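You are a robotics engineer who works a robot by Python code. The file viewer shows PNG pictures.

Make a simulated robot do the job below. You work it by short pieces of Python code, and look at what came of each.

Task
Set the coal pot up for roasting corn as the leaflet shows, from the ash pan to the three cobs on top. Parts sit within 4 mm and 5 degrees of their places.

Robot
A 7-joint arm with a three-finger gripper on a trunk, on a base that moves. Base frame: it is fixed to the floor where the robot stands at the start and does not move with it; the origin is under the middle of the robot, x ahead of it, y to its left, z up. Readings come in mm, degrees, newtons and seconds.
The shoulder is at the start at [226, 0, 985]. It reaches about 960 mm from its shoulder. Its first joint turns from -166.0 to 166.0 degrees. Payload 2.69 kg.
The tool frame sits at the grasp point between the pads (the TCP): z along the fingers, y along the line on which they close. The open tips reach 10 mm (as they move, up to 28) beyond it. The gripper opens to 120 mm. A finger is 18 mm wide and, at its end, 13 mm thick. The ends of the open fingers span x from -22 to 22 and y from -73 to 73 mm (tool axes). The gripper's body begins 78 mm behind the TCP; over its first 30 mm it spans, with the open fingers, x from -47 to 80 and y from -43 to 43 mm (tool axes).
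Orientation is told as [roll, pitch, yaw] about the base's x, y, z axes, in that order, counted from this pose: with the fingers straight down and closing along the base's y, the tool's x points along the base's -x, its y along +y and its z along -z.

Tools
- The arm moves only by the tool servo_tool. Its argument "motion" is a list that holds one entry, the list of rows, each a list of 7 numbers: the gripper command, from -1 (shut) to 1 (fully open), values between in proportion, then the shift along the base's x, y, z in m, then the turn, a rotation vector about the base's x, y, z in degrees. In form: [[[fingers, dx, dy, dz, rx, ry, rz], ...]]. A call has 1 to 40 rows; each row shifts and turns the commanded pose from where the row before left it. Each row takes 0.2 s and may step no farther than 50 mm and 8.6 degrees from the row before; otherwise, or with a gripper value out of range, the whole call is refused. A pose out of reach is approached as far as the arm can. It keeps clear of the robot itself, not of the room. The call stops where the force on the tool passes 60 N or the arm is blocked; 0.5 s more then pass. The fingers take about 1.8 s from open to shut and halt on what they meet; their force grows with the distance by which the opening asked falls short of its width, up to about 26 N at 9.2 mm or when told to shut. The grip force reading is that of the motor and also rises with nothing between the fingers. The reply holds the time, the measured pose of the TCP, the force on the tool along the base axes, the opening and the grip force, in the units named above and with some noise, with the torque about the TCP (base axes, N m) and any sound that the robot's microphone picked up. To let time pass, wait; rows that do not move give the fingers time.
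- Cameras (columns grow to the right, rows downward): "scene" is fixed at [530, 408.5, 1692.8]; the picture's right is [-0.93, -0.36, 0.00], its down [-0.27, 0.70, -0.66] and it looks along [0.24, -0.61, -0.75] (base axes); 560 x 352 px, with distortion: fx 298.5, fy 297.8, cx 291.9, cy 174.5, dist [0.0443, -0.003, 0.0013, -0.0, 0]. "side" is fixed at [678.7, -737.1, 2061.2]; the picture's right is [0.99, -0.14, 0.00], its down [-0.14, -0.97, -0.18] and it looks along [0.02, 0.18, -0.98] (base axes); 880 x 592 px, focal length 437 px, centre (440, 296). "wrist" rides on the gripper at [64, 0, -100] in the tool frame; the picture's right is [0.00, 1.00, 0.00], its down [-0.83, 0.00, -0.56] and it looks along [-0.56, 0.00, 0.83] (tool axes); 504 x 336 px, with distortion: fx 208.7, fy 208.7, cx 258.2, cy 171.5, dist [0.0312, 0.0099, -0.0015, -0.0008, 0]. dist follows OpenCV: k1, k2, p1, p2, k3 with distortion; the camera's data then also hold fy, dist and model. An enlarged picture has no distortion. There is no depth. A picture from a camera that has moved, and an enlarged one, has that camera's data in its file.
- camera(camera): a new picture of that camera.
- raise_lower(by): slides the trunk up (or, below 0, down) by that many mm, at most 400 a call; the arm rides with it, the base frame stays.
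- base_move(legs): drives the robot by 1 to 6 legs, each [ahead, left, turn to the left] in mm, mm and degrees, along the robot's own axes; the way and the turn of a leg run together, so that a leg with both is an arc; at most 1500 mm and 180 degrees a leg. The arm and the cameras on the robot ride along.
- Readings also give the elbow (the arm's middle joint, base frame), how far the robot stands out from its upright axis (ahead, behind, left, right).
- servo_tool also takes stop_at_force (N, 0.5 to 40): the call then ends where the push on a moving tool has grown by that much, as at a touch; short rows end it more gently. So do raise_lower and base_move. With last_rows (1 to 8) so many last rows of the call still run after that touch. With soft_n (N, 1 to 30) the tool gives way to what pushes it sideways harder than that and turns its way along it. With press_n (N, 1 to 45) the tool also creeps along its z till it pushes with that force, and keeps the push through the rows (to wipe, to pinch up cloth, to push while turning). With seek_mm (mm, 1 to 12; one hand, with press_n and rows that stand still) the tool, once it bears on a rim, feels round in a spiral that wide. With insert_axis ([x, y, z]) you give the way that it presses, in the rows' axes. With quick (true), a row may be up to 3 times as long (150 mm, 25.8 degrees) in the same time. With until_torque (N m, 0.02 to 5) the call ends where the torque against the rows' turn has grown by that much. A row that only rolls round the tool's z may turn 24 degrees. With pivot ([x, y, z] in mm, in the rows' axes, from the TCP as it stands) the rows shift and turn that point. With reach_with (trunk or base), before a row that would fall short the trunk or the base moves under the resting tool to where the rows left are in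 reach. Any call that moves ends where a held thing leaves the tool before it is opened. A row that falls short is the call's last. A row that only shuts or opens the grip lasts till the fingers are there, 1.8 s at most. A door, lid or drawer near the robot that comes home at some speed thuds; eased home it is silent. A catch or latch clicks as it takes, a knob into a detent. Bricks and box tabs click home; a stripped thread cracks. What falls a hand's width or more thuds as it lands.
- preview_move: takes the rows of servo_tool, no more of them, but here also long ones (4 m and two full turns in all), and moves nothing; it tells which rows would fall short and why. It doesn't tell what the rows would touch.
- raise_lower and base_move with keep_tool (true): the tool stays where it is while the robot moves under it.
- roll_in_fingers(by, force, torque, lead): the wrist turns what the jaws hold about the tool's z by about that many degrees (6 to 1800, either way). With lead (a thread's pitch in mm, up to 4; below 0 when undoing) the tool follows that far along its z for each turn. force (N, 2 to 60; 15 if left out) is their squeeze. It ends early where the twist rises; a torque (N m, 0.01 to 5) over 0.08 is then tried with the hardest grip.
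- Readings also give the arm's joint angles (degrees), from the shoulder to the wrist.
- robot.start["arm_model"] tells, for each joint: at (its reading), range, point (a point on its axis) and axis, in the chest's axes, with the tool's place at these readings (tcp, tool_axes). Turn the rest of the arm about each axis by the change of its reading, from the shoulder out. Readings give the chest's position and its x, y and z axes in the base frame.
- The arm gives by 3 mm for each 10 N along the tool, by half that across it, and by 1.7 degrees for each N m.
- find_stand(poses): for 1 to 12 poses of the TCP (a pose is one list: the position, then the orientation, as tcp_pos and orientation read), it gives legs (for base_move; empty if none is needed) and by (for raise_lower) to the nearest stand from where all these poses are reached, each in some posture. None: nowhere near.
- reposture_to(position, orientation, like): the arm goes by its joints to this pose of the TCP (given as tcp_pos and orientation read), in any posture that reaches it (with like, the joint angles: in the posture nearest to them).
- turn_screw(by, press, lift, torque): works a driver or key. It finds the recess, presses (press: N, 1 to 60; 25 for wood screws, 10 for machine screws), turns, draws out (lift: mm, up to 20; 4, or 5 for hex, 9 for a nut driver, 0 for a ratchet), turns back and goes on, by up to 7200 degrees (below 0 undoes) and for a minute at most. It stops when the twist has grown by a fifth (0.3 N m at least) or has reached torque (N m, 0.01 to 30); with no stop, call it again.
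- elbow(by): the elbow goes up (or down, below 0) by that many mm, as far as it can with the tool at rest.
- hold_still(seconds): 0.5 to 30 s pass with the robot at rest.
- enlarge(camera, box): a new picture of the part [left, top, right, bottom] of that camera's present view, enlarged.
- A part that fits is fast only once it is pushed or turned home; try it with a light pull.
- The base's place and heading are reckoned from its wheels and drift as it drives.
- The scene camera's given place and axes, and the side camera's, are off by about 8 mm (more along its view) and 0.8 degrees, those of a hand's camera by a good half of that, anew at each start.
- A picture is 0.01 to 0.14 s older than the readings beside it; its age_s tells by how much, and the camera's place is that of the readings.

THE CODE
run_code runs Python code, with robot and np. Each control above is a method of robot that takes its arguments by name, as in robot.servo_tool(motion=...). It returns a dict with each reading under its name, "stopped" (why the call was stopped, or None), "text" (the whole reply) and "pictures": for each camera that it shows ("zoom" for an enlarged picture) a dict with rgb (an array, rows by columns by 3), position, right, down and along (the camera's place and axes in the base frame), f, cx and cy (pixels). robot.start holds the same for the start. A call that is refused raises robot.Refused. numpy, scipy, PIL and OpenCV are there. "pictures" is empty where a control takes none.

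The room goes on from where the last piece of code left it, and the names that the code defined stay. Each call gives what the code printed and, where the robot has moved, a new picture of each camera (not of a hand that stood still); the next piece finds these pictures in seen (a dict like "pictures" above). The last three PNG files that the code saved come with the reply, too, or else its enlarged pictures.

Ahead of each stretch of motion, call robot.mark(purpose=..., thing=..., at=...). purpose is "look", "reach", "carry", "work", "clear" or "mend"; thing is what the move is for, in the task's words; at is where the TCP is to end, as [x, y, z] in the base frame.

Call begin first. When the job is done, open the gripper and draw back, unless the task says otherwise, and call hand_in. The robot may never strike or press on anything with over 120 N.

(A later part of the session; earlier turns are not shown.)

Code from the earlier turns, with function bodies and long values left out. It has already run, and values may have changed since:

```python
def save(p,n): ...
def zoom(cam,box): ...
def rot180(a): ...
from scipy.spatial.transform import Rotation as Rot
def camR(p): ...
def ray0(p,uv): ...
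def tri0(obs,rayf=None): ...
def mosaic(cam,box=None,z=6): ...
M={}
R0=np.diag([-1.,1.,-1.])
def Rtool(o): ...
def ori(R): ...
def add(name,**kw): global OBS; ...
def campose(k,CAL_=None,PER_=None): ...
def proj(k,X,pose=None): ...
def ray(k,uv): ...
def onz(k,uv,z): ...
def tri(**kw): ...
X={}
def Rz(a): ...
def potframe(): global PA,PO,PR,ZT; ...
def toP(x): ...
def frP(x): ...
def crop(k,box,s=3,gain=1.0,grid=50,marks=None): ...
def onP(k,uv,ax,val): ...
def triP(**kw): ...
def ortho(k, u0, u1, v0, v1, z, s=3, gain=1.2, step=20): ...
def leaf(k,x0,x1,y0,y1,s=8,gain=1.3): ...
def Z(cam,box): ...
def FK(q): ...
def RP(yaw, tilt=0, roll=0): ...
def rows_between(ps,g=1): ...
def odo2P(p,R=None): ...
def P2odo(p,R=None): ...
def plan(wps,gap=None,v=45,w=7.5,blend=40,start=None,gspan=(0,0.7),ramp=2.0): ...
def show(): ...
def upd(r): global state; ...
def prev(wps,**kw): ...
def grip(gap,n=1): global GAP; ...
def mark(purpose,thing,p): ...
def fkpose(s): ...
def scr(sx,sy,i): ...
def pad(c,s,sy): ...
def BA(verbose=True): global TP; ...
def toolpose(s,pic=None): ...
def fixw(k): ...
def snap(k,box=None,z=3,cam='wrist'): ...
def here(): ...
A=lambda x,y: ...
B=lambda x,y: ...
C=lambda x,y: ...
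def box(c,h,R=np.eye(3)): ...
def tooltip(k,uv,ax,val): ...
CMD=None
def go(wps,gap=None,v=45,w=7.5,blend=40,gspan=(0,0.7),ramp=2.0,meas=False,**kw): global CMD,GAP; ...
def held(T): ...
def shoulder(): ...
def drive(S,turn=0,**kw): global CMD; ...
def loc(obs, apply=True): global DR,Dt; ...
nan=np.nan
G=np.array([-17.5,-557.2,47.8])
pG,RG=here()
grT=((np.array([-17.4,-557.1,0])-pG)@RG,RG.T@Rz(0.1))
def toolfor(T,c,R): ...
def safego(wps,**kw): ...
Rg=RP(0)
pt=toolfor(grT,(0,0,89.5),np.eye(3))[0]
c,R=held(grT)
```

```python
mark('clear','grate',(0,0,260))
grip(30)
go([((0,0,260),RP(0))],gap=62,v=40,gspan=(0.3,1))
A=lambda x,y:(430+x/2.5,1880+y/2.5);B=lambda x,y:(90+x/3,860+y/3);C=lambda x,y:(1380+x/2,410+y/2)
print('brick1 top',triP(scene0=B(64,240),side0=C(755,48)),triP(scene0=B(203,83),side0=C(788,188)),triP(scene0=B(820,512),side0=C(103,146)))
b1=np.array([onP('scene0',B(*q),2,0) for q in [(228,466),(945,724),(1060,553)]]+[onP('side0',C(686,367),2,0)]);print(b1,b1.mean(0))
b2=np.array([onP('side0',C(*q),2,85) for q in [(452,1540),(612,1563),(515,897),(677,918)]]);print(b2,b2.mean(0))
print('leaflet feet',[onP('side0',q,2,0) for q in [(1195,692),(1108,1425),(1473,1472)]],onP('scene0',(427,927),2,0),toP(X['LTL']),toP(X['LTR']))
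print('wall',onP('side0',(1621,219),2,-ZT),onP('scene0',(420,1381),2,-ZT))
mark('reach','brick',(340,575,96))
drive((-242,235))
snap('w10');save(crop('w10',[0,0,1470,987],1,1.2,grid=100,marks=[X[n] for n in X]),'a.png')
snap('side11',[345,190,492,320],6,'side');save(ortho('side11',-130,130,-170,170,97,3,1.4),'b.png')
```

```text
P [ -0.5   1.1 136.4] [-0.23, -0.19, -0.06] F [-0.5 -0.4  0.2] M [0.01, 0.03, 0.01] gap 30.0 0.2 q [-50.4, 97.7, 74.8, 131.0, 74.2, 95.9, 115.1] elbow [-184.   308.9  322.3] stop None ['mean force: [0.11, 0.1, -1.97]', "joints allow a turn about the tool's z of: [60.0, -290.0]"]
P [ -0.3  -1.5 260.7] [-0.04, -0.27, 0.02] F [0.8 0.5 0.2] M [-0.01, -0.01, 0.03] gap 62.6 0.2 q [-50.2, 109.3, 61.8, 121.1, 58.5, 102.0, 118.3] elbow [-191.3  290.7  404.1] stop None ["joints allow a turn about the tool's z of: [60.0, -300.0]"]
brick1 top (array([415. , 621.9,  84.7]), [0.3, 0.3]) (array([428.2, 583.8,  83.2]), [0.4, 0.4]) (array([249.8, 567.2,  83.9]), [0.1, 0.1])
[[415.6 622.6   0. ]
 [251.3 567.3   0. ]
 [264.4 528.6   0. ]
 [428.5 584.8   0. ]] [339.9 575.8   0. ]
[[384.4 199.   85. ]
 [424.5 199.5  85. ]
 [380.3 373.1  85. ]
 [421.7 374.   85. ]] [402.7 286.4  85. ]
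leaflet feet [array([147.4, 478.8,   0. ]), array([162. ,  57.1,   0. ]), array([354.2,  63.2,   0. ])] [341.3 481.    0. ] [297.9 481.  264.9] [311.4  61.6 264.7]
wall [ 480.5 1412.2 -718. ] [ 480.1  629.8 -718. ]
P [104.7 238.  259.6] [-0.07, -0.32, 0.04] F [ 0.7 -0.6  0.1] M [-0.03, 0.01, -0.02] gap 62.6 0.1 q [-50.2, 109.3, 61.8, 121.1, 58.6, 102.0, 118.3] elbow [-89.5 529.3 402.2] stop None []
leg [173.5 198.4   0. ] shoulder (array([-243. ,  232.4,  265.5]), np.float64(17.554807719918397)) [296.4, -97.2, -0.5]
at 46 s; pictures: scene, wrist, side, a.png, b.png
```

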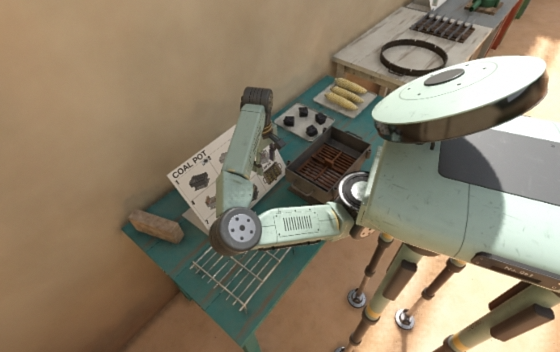

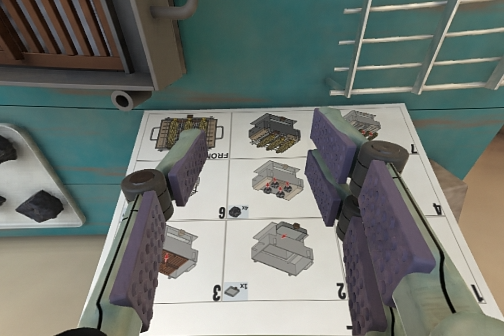

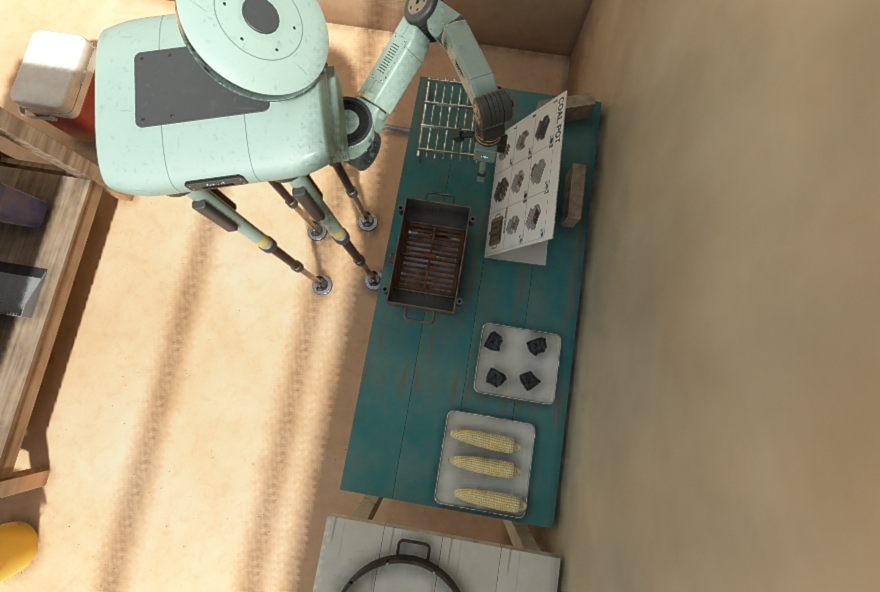

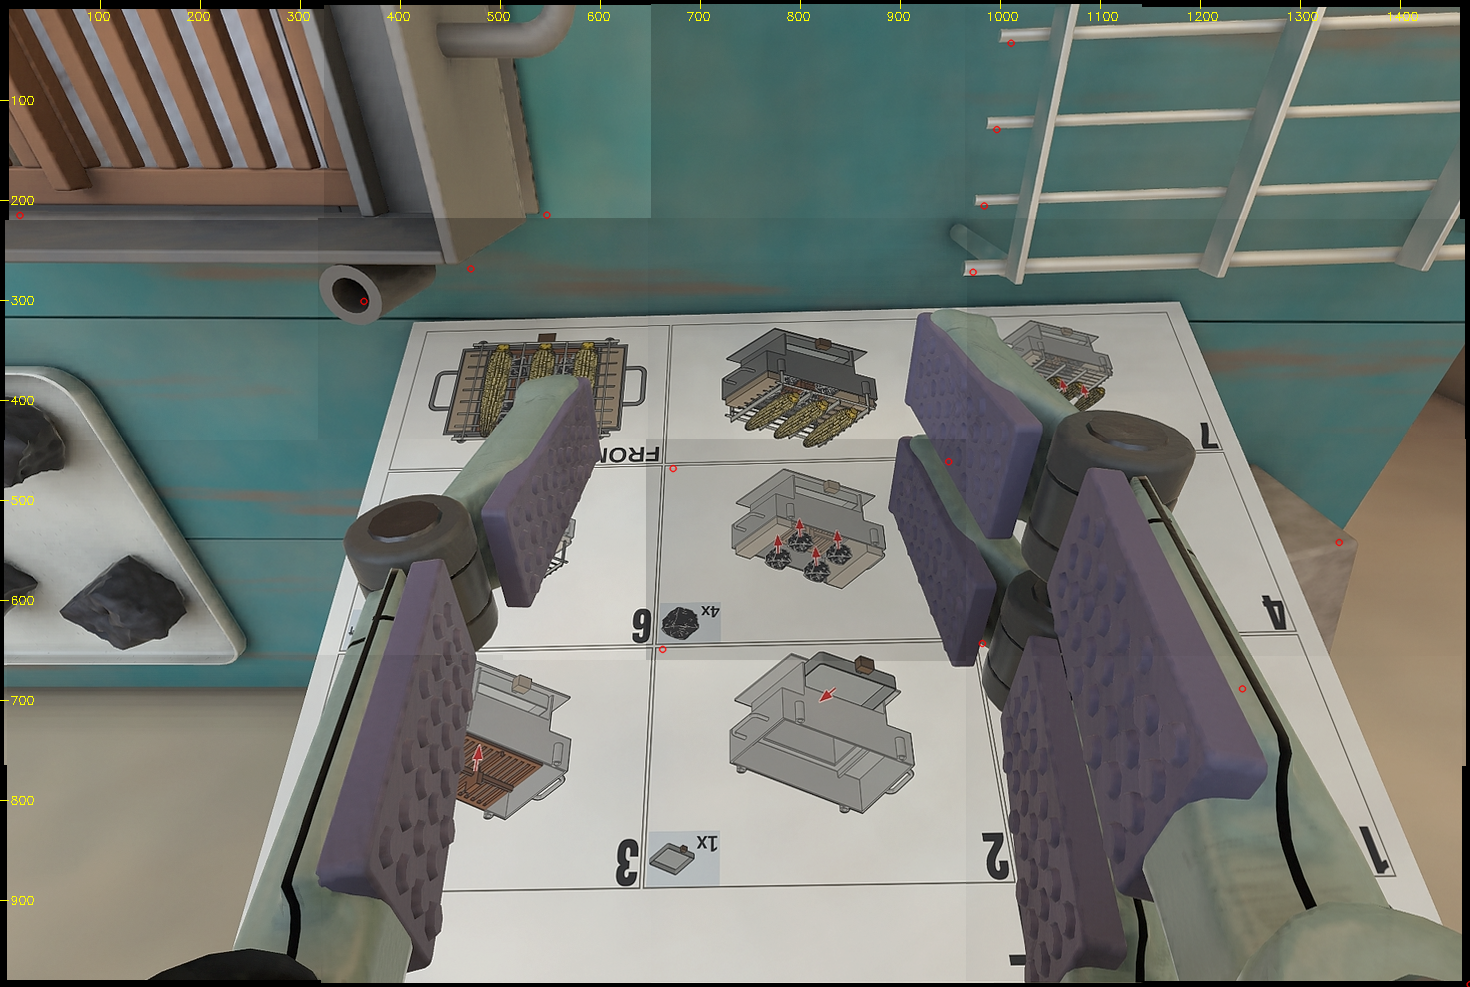

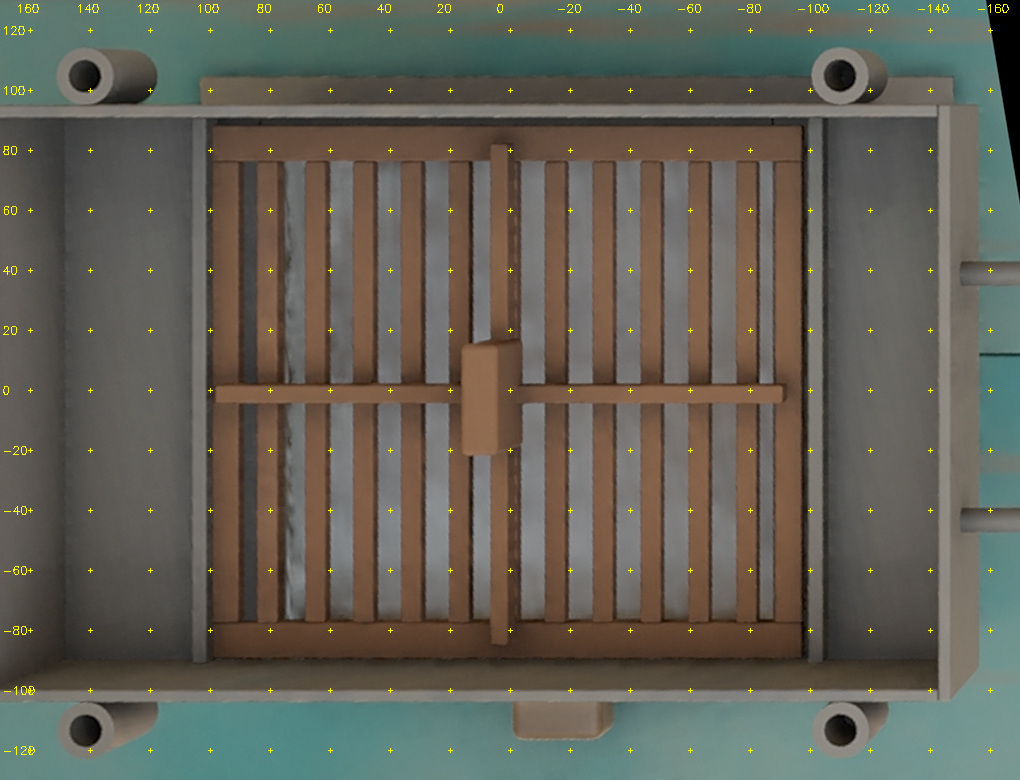

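```python
L=lambda n:toP(X[n])
loc([('w10',uv,L(n)) for n,uv in [('tFL',(350,295)),('pFL',(457,264)),('bFL',(537,213)),('rR5',(1000,36)),('rR6',(987,123)),('rR7',(976,200)),('rR8',(964,268)),('L2',(655,645))]]+[('w10',(1460,322),(L('TS2L')[0],nan,0)),('w10',(10,317),(L('TS2L')[0],nan,0))])
snap('wL6',[236,150,320,206],6);snap('wL7',[236,108,320,164],6);snap('wL8',[145,105,229,161],6)
RA=RP(18.6);bA=np.array([339.9,575.8,0])
safego([((195,560,215),RP(14)),((339.9,575.8,190),RA),((339.9,575.8,140),RA)],v=[45,40,25],blend=[70,25])
snap('w11');mk=box(bA+[0,0,42.3],np.array([87.3,20.4,42.3]),Rz(18.6));save(crop('w11',[0,0,1470,987],1,1.2,grid=100,marks=mk+[X[n] for n in X if n[0]=='T']),'a.png')
```

```text
corr [1.79, 3.8, -0.13, 0.0, 0.0, 0.31, 0.03, 0.02, -0.0] sd [0.62, 0.64, 0.09] res [ 1.  -0.1  0.3 -0.6 -0.  -0.1 -0.8  1.5 -0.6  0.2  0.3  0.1  0.4 -0.   0.   0.4 -0.7 -0.2 -0.7  0.4 -0.   0.7 -0.8  0.9 -1.1 -0.5]
P [106.5 241.8 259.6] [-0.07, -0.32, -0.09] F [ 0.7 -0.6  0.1] M [-0.03, 0.01, -0.02] gap 62.6 0.1 q [-50.2, 109.3, 61.8, 121.1, 58.6, 102.0, 118.3] elbow [-87.1 533.6 402.2] stop None []
P [339.5 578.2 139.9] [0.4, -0.1, 18.7] F [ 0.1 -0.8 -0.5] M [0.01, 0.03, 0.01] gap 62.6 0.1 q [-38.5, 99.6, 88.8, 50.8, 83.6, 97.0, 166.1] elbow [-12.8 514.9 327.7] stop None ["joints allow a turn about the tool's z of: [0.0, -340.0]"]
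at 50 s; pictures: scene, wrist, side, a.png
```

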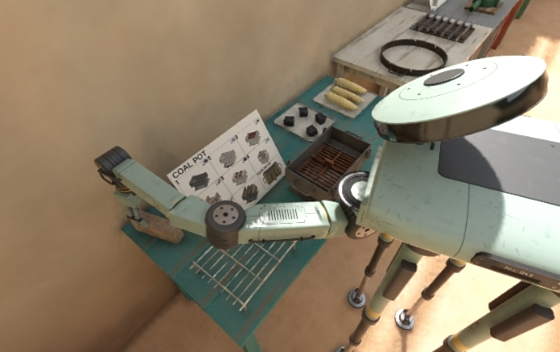

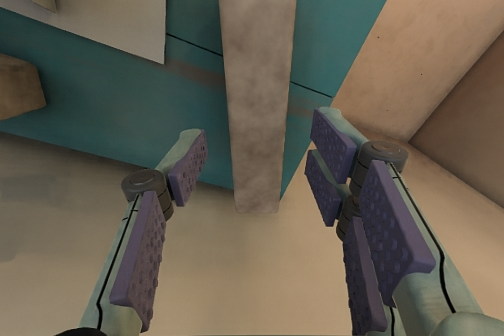

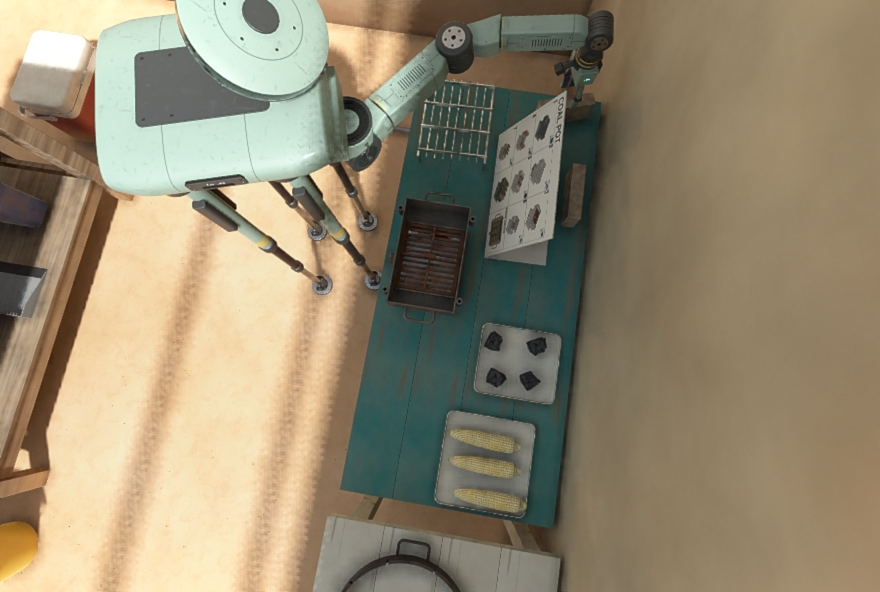

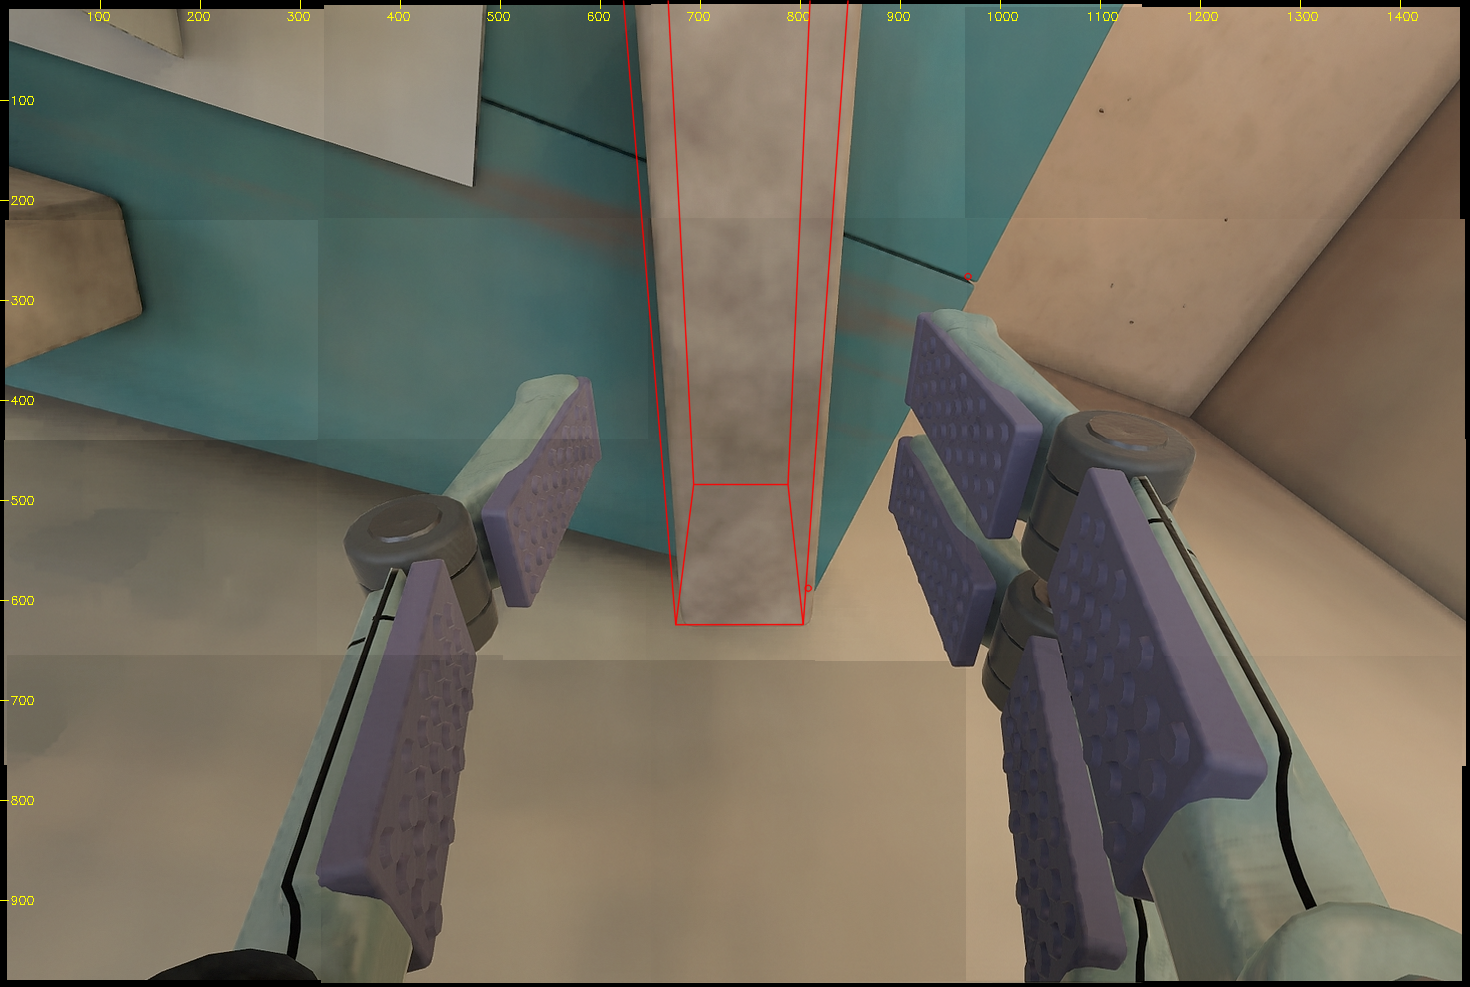

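```python
o10=[('w10',uv,L(n)) for n,uv in [('tFL',(350,295)),('pFL',(457,264)),('bFL',(537,213)),('rR5',(1000,36)),('rR6',(987,123)),('rR7',(976,200)),('rR8',(964,268)),('L2',(655,645))]]+[('w10',(1460,322),(L('TS2L')[0],nan,0)),('w10',(10,317),(L('TS2L')[0],nan,0))]
o11=[('w11',(974,283),L('TS3L')),('w11',(815,590),(nan,652.7,0)),('w11',(1122,10),(nan,652.7,0)),('w11',(482,99),(L('TS3L')[0],nan,0)),('w11',(473,187),(341.3,481,0))]
loc(o11,apply=False);loc(o10+o11)
print([ (onP('w11',uv,2,83)-bA)@Rz(18.6) for uv in [(636,10),(678,600),(861,10),(813,600),(745,626)]])
print([onP('w11',uv,2,0) for uv in [(119,200),(143,315),(8,166)]])
```

```text
corr [-0.82, -3.22, 0.14, -0.0, -0.0, -0.72, -0.02, 0.02, 0.0] sd [0.64, 0.67, 0.13] res [-0.4  1.1  0.4  1.7  1.4 -1.9  2.3  1.4  0.1]
corr [-0.37, -1.54, 0.01, 0.25, 0.96, 0.26, 0.13, -0.0, 0.02, -0.25, -0.96, -0.89, -0.13, 0.03, 0.02] sd [0.49, 0.48, 0.06] res [ 1.1  0.1  0.3 -0.5  0.4 -0.3 -0.9  1.3 -0.6  0.3  0.5  0.2  0.4  0.2  0.1  0.4 -0.6 -0.1 -0.7  0.5  0.   0.8 -0.4  0.9 -1.2 -0.5 -1.   0.8  0.2
  1.5  2.2 -1.8  2.4  0.8  0.3]
P [339.2 576.7 139.9] [0.4, -0.1, 18.71] F [ 0.1 -0.8 -0.5] M [0.01, 0.03, 0.01] gap 62.6 0.1 q [-38.5, 99.6, 88.8, 50.8, 83.6, 97.0, 166.1] elbow [-13.2 513.3 327.7] stop None ["joints allow a turn about the tool's z of: [0.0, -340.0]"]
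[array([-69.5, -20.9,  83. ]), array([ 75.7, -21.6,  83. ]), array([-69.7,  20.5,  83. ]), array([75.6, 20.6, 83. ]), array([86.9, -0.7, 83. ])]
[array([382.1, 370.5,   0. ]), array([422.2, 371.1,   0. ]), array([382.4, 338.8,  -0. ])]
at 50 s; pictures: none, as the robot has not moved
```

```python
RA=RP(18.5)
go([((340,576.3,95),RA)],gap=56,v=18,meas=True)
grip(0)
pG,RG=here();brT=(np.array([((bA-pG)@RG)[0],0,pG[2]]),R0.T);print(brT[0])
mark('carry','brick',(0,128.2,184.3))
go([pG+[0,0,20],pG+[-25,-5,45]],v=20,blend=15)
c,R=held(brT);mk=box(c+R@[0,0,42.3],np.array([87.3,20.4,42.3]),R)
snap('scene12',[105,190,198,248],6,'scene');save(crop('scene12',[0,0,560,350],2,1.2,marks=mk),'b.png')
```

```text
P [341.2 574.   95. ] [-0.33, 0.31, 18.48] F [ 0.3 -0.1 -0.2] M [0.03, -0.01, 0.0] gap 55.1 0.2 q [-38.9, 96.1, 90.1, 52.0, 84.7, 93.9, 165.7] elbow [-11.7 514.4 305.8] stop None ["joints allow a turn about the tool's z of: [0.0, -340.0]"]
P [341.  574.7  94.7] [-0.2, 0.33, 18.64] F [-1.4  1.5 -0.2] M [0.01, 0.07, 0.01] gap 42.2 26.0 q [-38.9, 96.1, 90.2, 51.9, 84.8, 93.9, 165.7] elbow [-12.8 514.8 302.4] stop None ['mean force: [-0.35, 1.61, 0.24]', "joints allow a turn about the tool's z of: [0.0, -340.0]"]
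[ 0.2  0.  94.7]
P [316.2 571.1 140.1] [-0.19, 0.29, 18.69] F [  0.3   0.8 -11.9] M [0.02, -0.02, 0.02] gap 42.2 25.6 q [-43.8, 99.8, 87.8, 59.5, 82.4, 97.0, 162.4] elbow [-41.1 531.2 329.1] stop None ["joints allow a turn about the tool's z of: [10.0, -340.0]"]
at 54 s; pictures: scene, wrist, side, b.png
```

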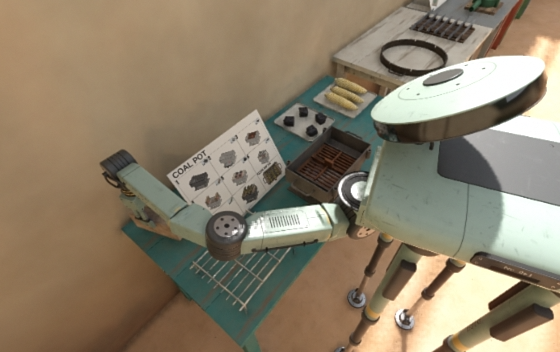

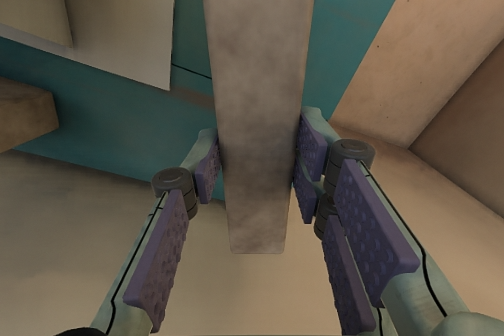

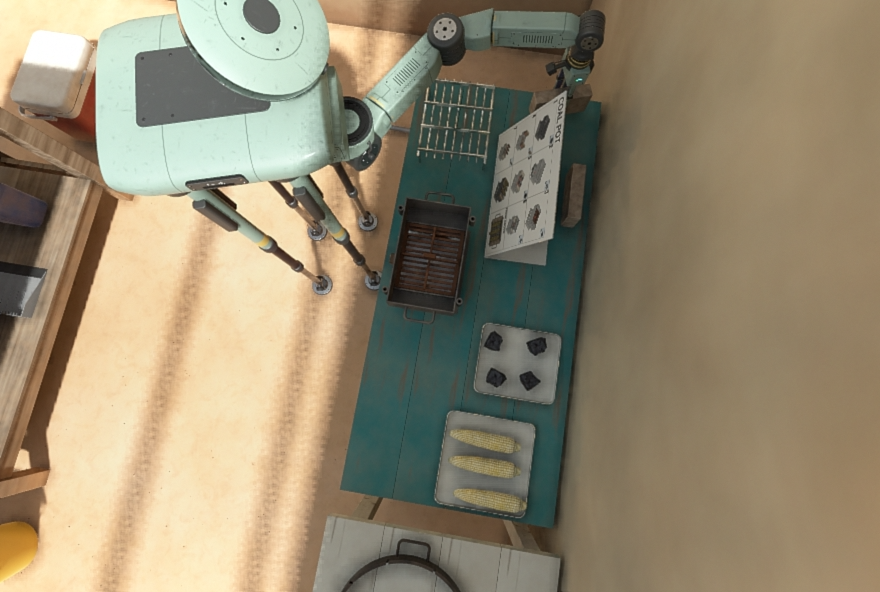

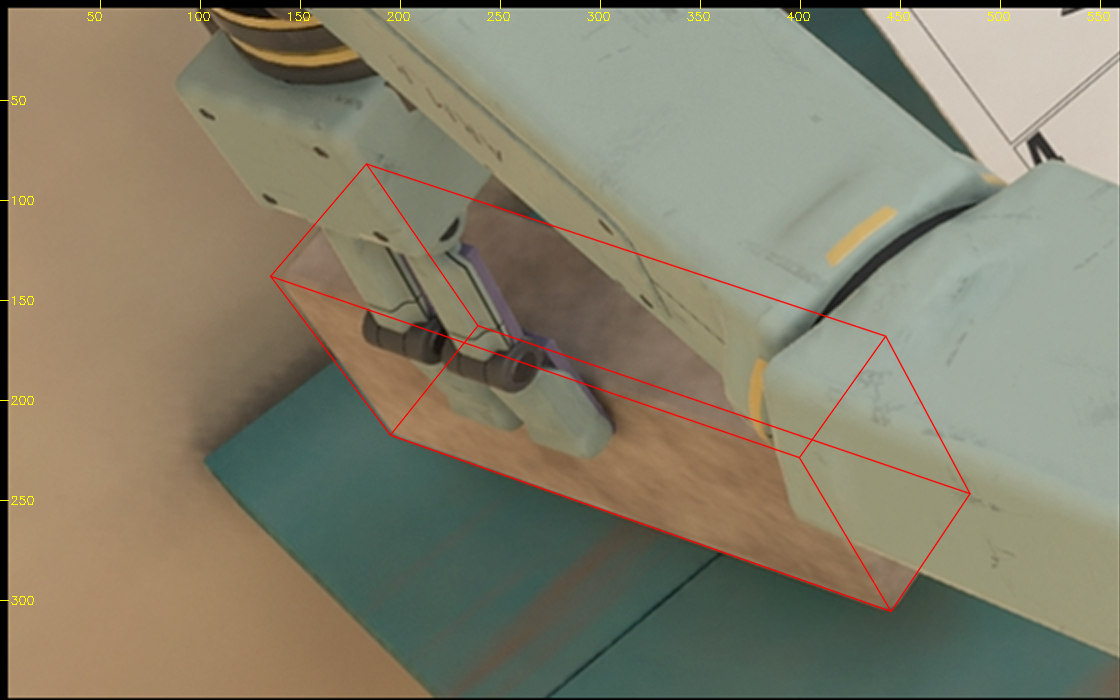

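```python
R0p=RP(0)
safego([((215,562,228),RP(12)),((70,520,266),RP(4)),((0,128.2,270),R0p),((0,128.2,256),R0p)],v=[34,38,38,14],blend=[50,70,12])
def brickcheck(k):
    c,R=held(brT);print(c,np.round(Rot.from_matrix(R).as_euler('xyz',degrees=True),2).tolist());mk=box(c+R@[0,0,42.3],np.array([87.3,21,42.3]),R)
    snap('w'+k);save(crop('w'+k,[0,0,1470,987],1,1.3,grid=100,marks=mk+[X[n] for n in X if n[0] in 'tpbLr']),'a.png')
    snap('side'+k,[345,170,492,320],6,'side');q=proj('side'+k,frP(c+[0,0,20]));save(crop('side'+k,[q[0]-280,q[1]-150,q[0]+280,q[1]+150],2.5,1.3,marks=mk),'b.png')
brickcheck('13')
```

```text
P [ -0.1 129.9 256.8] [0.22, 0.07, 0.15] F [ -0.    0.4 -12. ] M [-0.01, -0.0, -0.03] gap 42.2 26.1 q [-35.9, 111.6, 53.7, 133.7, 49.2, 98.5, 89.3] elbow [-22.4 481.  416.3] stop None ["joints allow a turn about the tool's z of: [90.0, -270.0]"]
[ -0.4 130.2 162.1] [0.22, 0.07, 0.15]
at 60 s; pictures: scene, wrist, side, a.png, b.png
```

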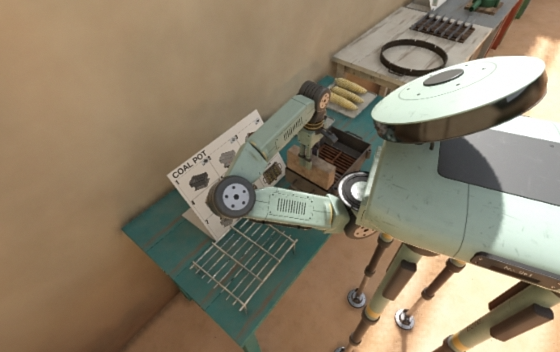

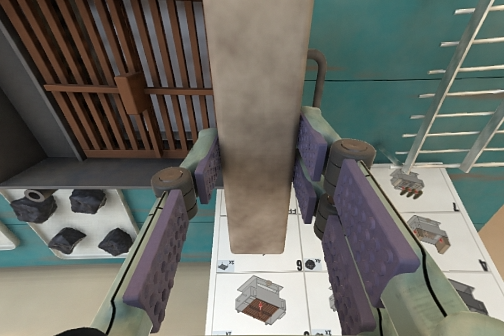

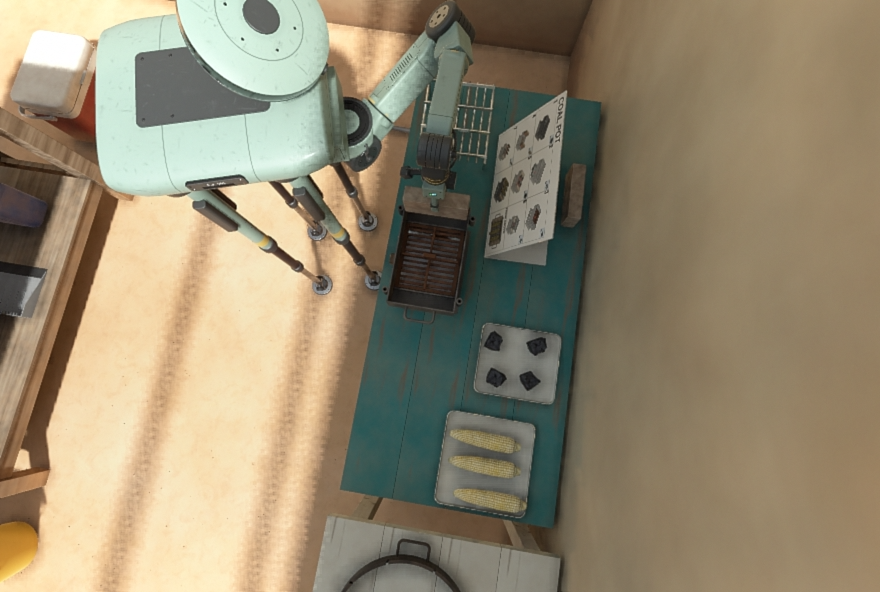

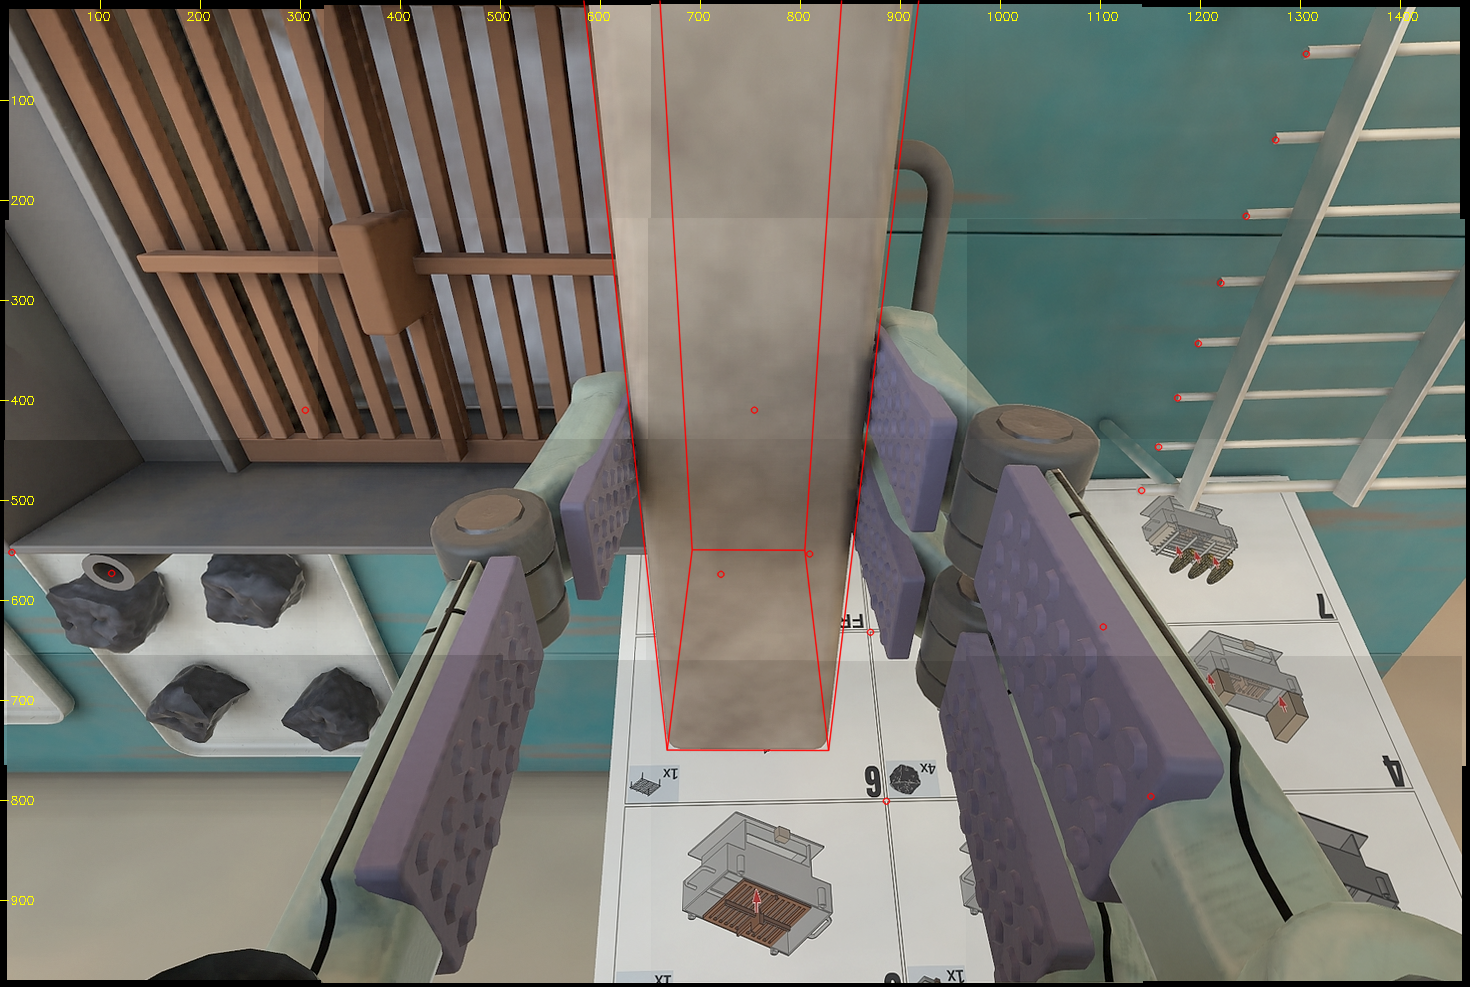

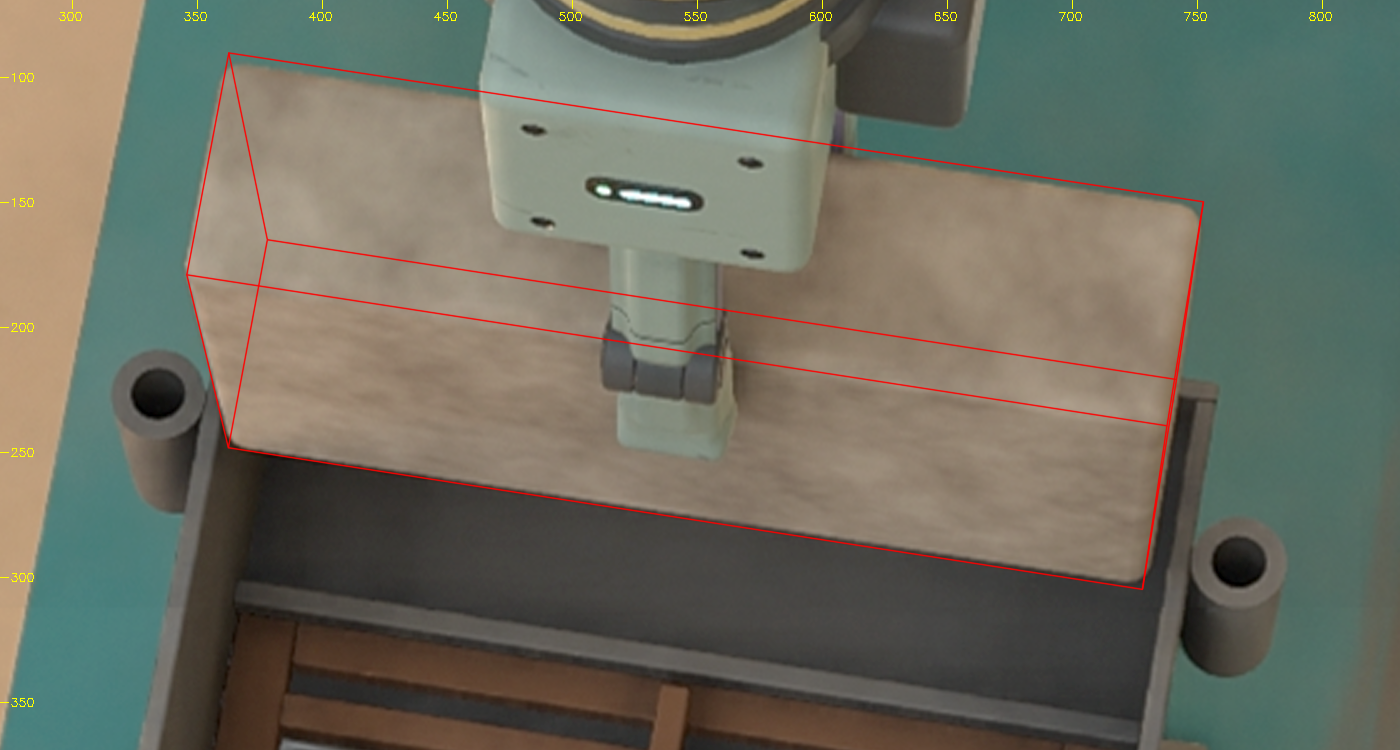

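```python
go([((0.3,127.7,251),R0p),((0.3,127.9,200),R0p)],v=[8,16],meas=True,blend=3)
c,R=held(brT);print(c)
if abs(c[1]-128.1)<1.6:
    p,_=here();r=go([((p[0]-c[0]*.6,p[1]+(128.1-c[1])*.6,181),R0p)],v=5,ramp=1,stop_at_force=7,meas=True)
brickcheck('14')
```

```text
P [  0.3 125.7 201.4] [-0.1, -0.1, -0.09] F [  0.3  -0.6 -12.3] M [0.02, -0.03, 0.0] gap 42.2 25.6 q [-35.5, 108.3, 61.1, 139.7, 56.4, 93.3, 87.6] elbow [-13.1 488.9 394.3] stop None ["joints allow a turn about the tool's z of: [90.0, -270.0]"]
[  0.3 125.6 106.7]
[  0.3 125.6 106.7] [-0.1, -0.1, -0.09]
at 61 s; pictures: scene, wrist, side, a.png, b.png
```

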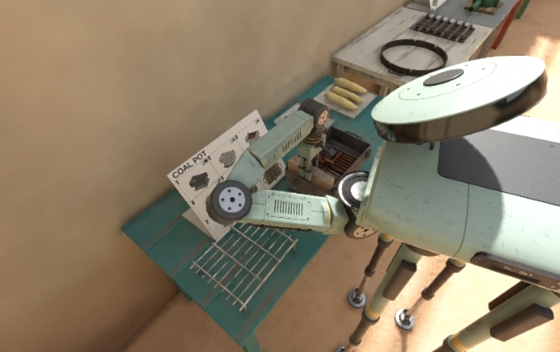

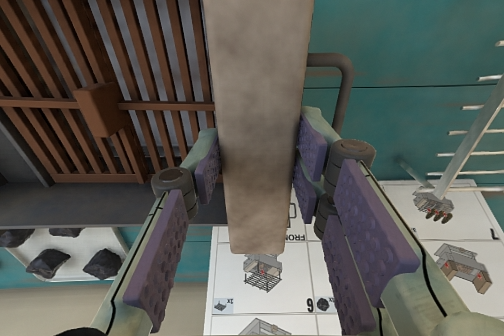

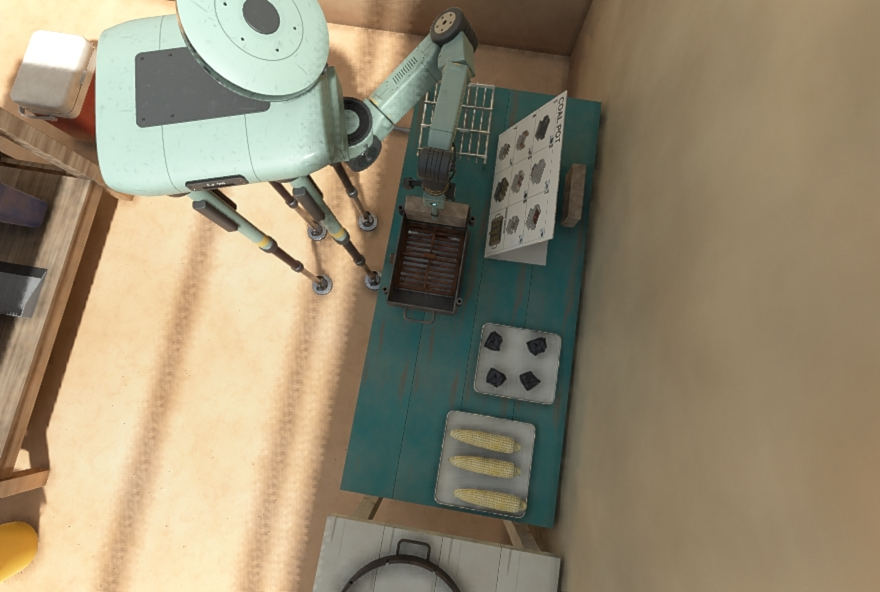

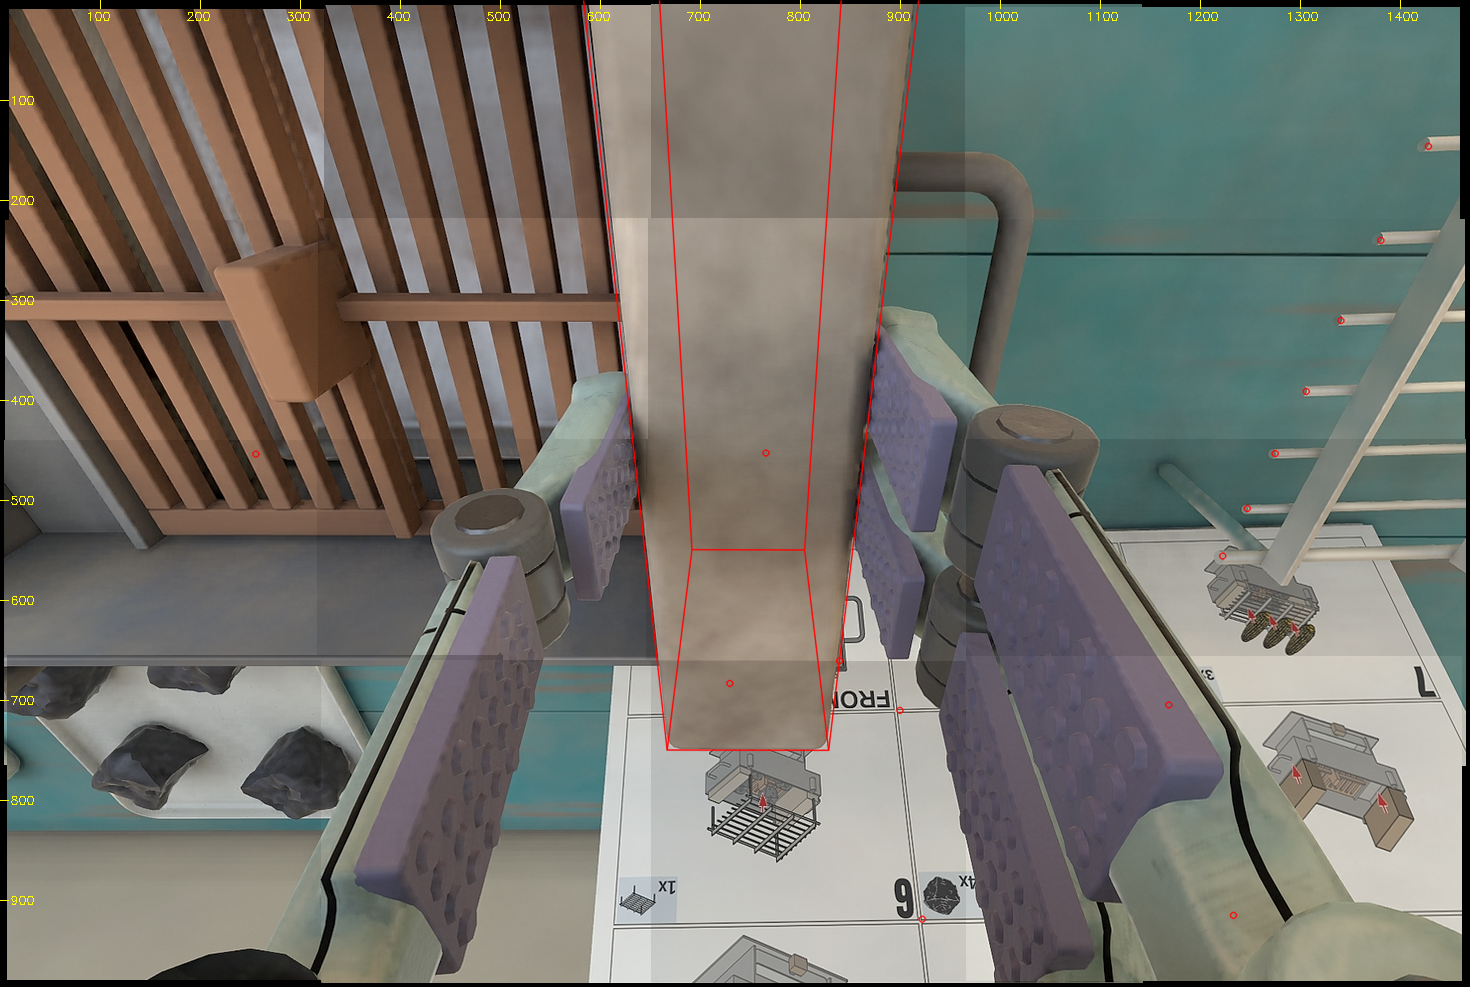

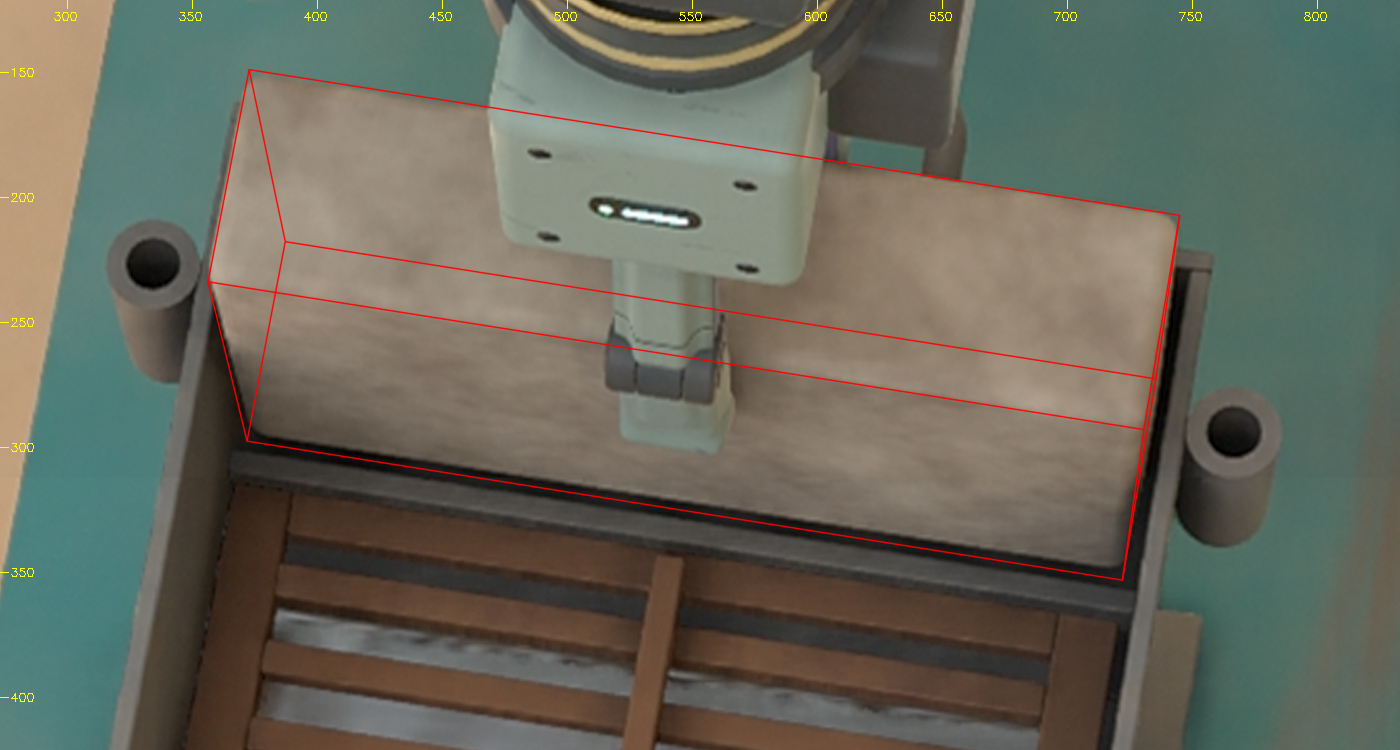

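```python
print(odo2P(CMD[0]))
r=go([((0.3,127.3,198),R0p),((0.3,127.3,181),R0p)],v=5,ramp=1,blend=2,stop_at_force=7,meas=True)
c,R=held(brT);print(c)
mk=box(c+R@[0,0,42.3],np.array([87.3,21,42.3]),R);k='15'
snap('side'+k,[345,170,492,269],6,'side');q=proj('side'+k,frP(c+[0,0,20]));save(crop('side'+k,[q[0]-280,q[1]-150,q[0]+280,q[1]+150],2,1.3,marks=mk),'b.png')
```

```text
[  0.4 126.2 199.2]
P [  1.1 129.5 183.8] [-0.1, -0.1, -0.09] F [ -0.3   0.  -12.7] M [0.02, -0.0, -0.01] gap 42.2 25.9 q [-35.8, 107.2, 63.2, 141.1, 58.6, 92.3, 87.5] elbow [-11.3 488.4 385.8] stop stopped in row 6: the force on the tool changed by as much as was asked; the commanded pose now lies on the row's line, as far along as the tool got ["joints allow a turn about the tool's z of: [90.0, -270.0]", "stopped in row 6: the force on the tool changed by as much as was asked; the commanded pose now lies on the row's line, as far along as the tool got"]
[  1.1 129.3  89.1]
at 63 s; pictures: scene, wrist, side, b.png
```

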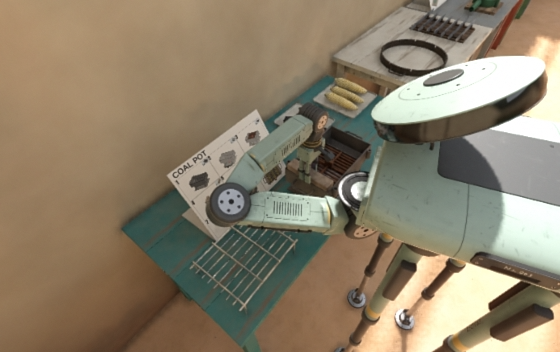

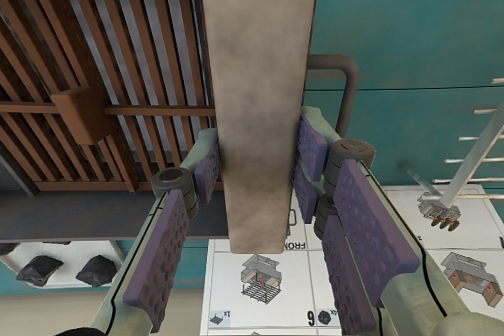

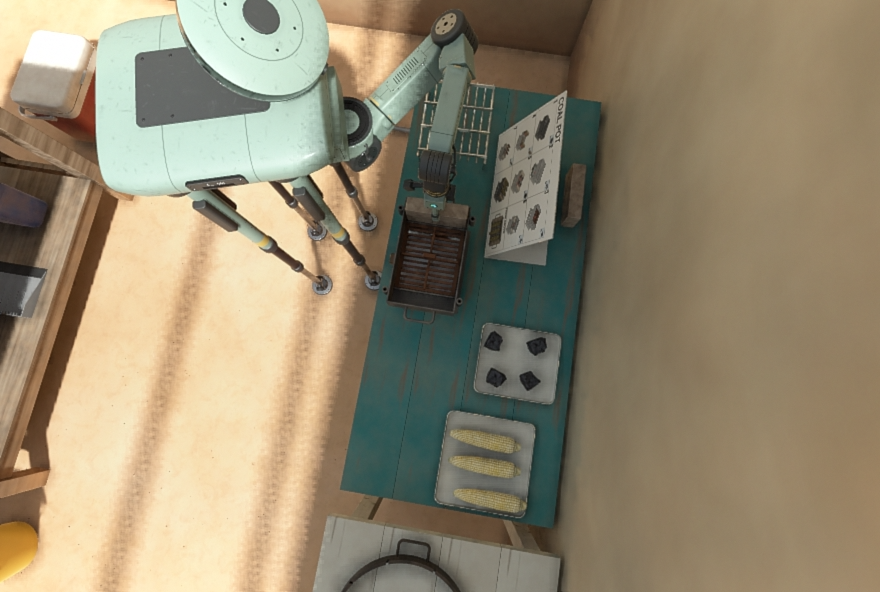

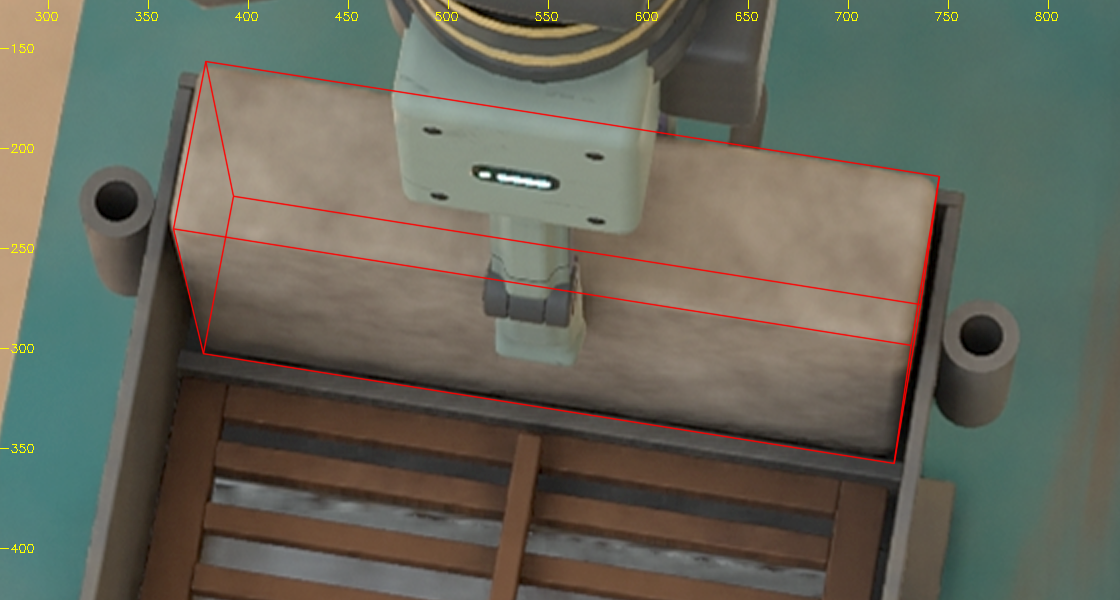

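```python
mark('clear','brick',(1,129,235))
grip(56)
RB=RP(91.1);bB=np.array([402.9,286,0]);p,R=here()
mark('reach','brick',(402.9,286,95))
safego([(p+[0,0,55],R),((215,240,322),RP(62)),((385,286,318),RB),((402.9,286,235),RB),((402.9,286,138),RB)],v=[30,45,40,35,30],blend=[25,50,30,30],w=8)
snap('w16');mk=box(bB+[0,0,42.3],np.array([87.3,21,42.3]),Rz(91.1));save(crop('w16',[0,0,1470,987],1,1.3,grid=100,marks=mk+[X[n] for n in X if n[0]=='T']),'a.png')
snap('scene16',[150,90,290,200],4,'scene');save(M['scene16'],'b.png')
```

```text
P [  0.6 128.  185.7] [-0.11, -0.11, -0.12] F [-0.5  0.  -0.8] M [0.03, -0.03, -0.01] gap 55.7 0.2 q [-35.7, 107.2, 63.2, 141.1, 58.6, 92.2, 87.4] elbow [ -9.4 487.1 388.6] stop None ['mean force: [0.01, -0.05, -2.81]', "joints allow a turn about the tool's z of: [90.0, -270.0]"]
P [402.9 285.7 138. ] [0.03, 0.01, 91.15] F [-0.4 -0.3  0.1] M [-0.02, -0.01, -0.01] gap 55.7 0.1 q [-18.1, 104.0, 95.2, 61.6, 75.2, 92.2, 63.2] elbow [ 64.  408.4 348.2] stop None ["joints allow a turn about the tool's z of: [110.0, -240.0]"]
at 69 s; pictures: scene, wrist, side, a.png, b.png
```

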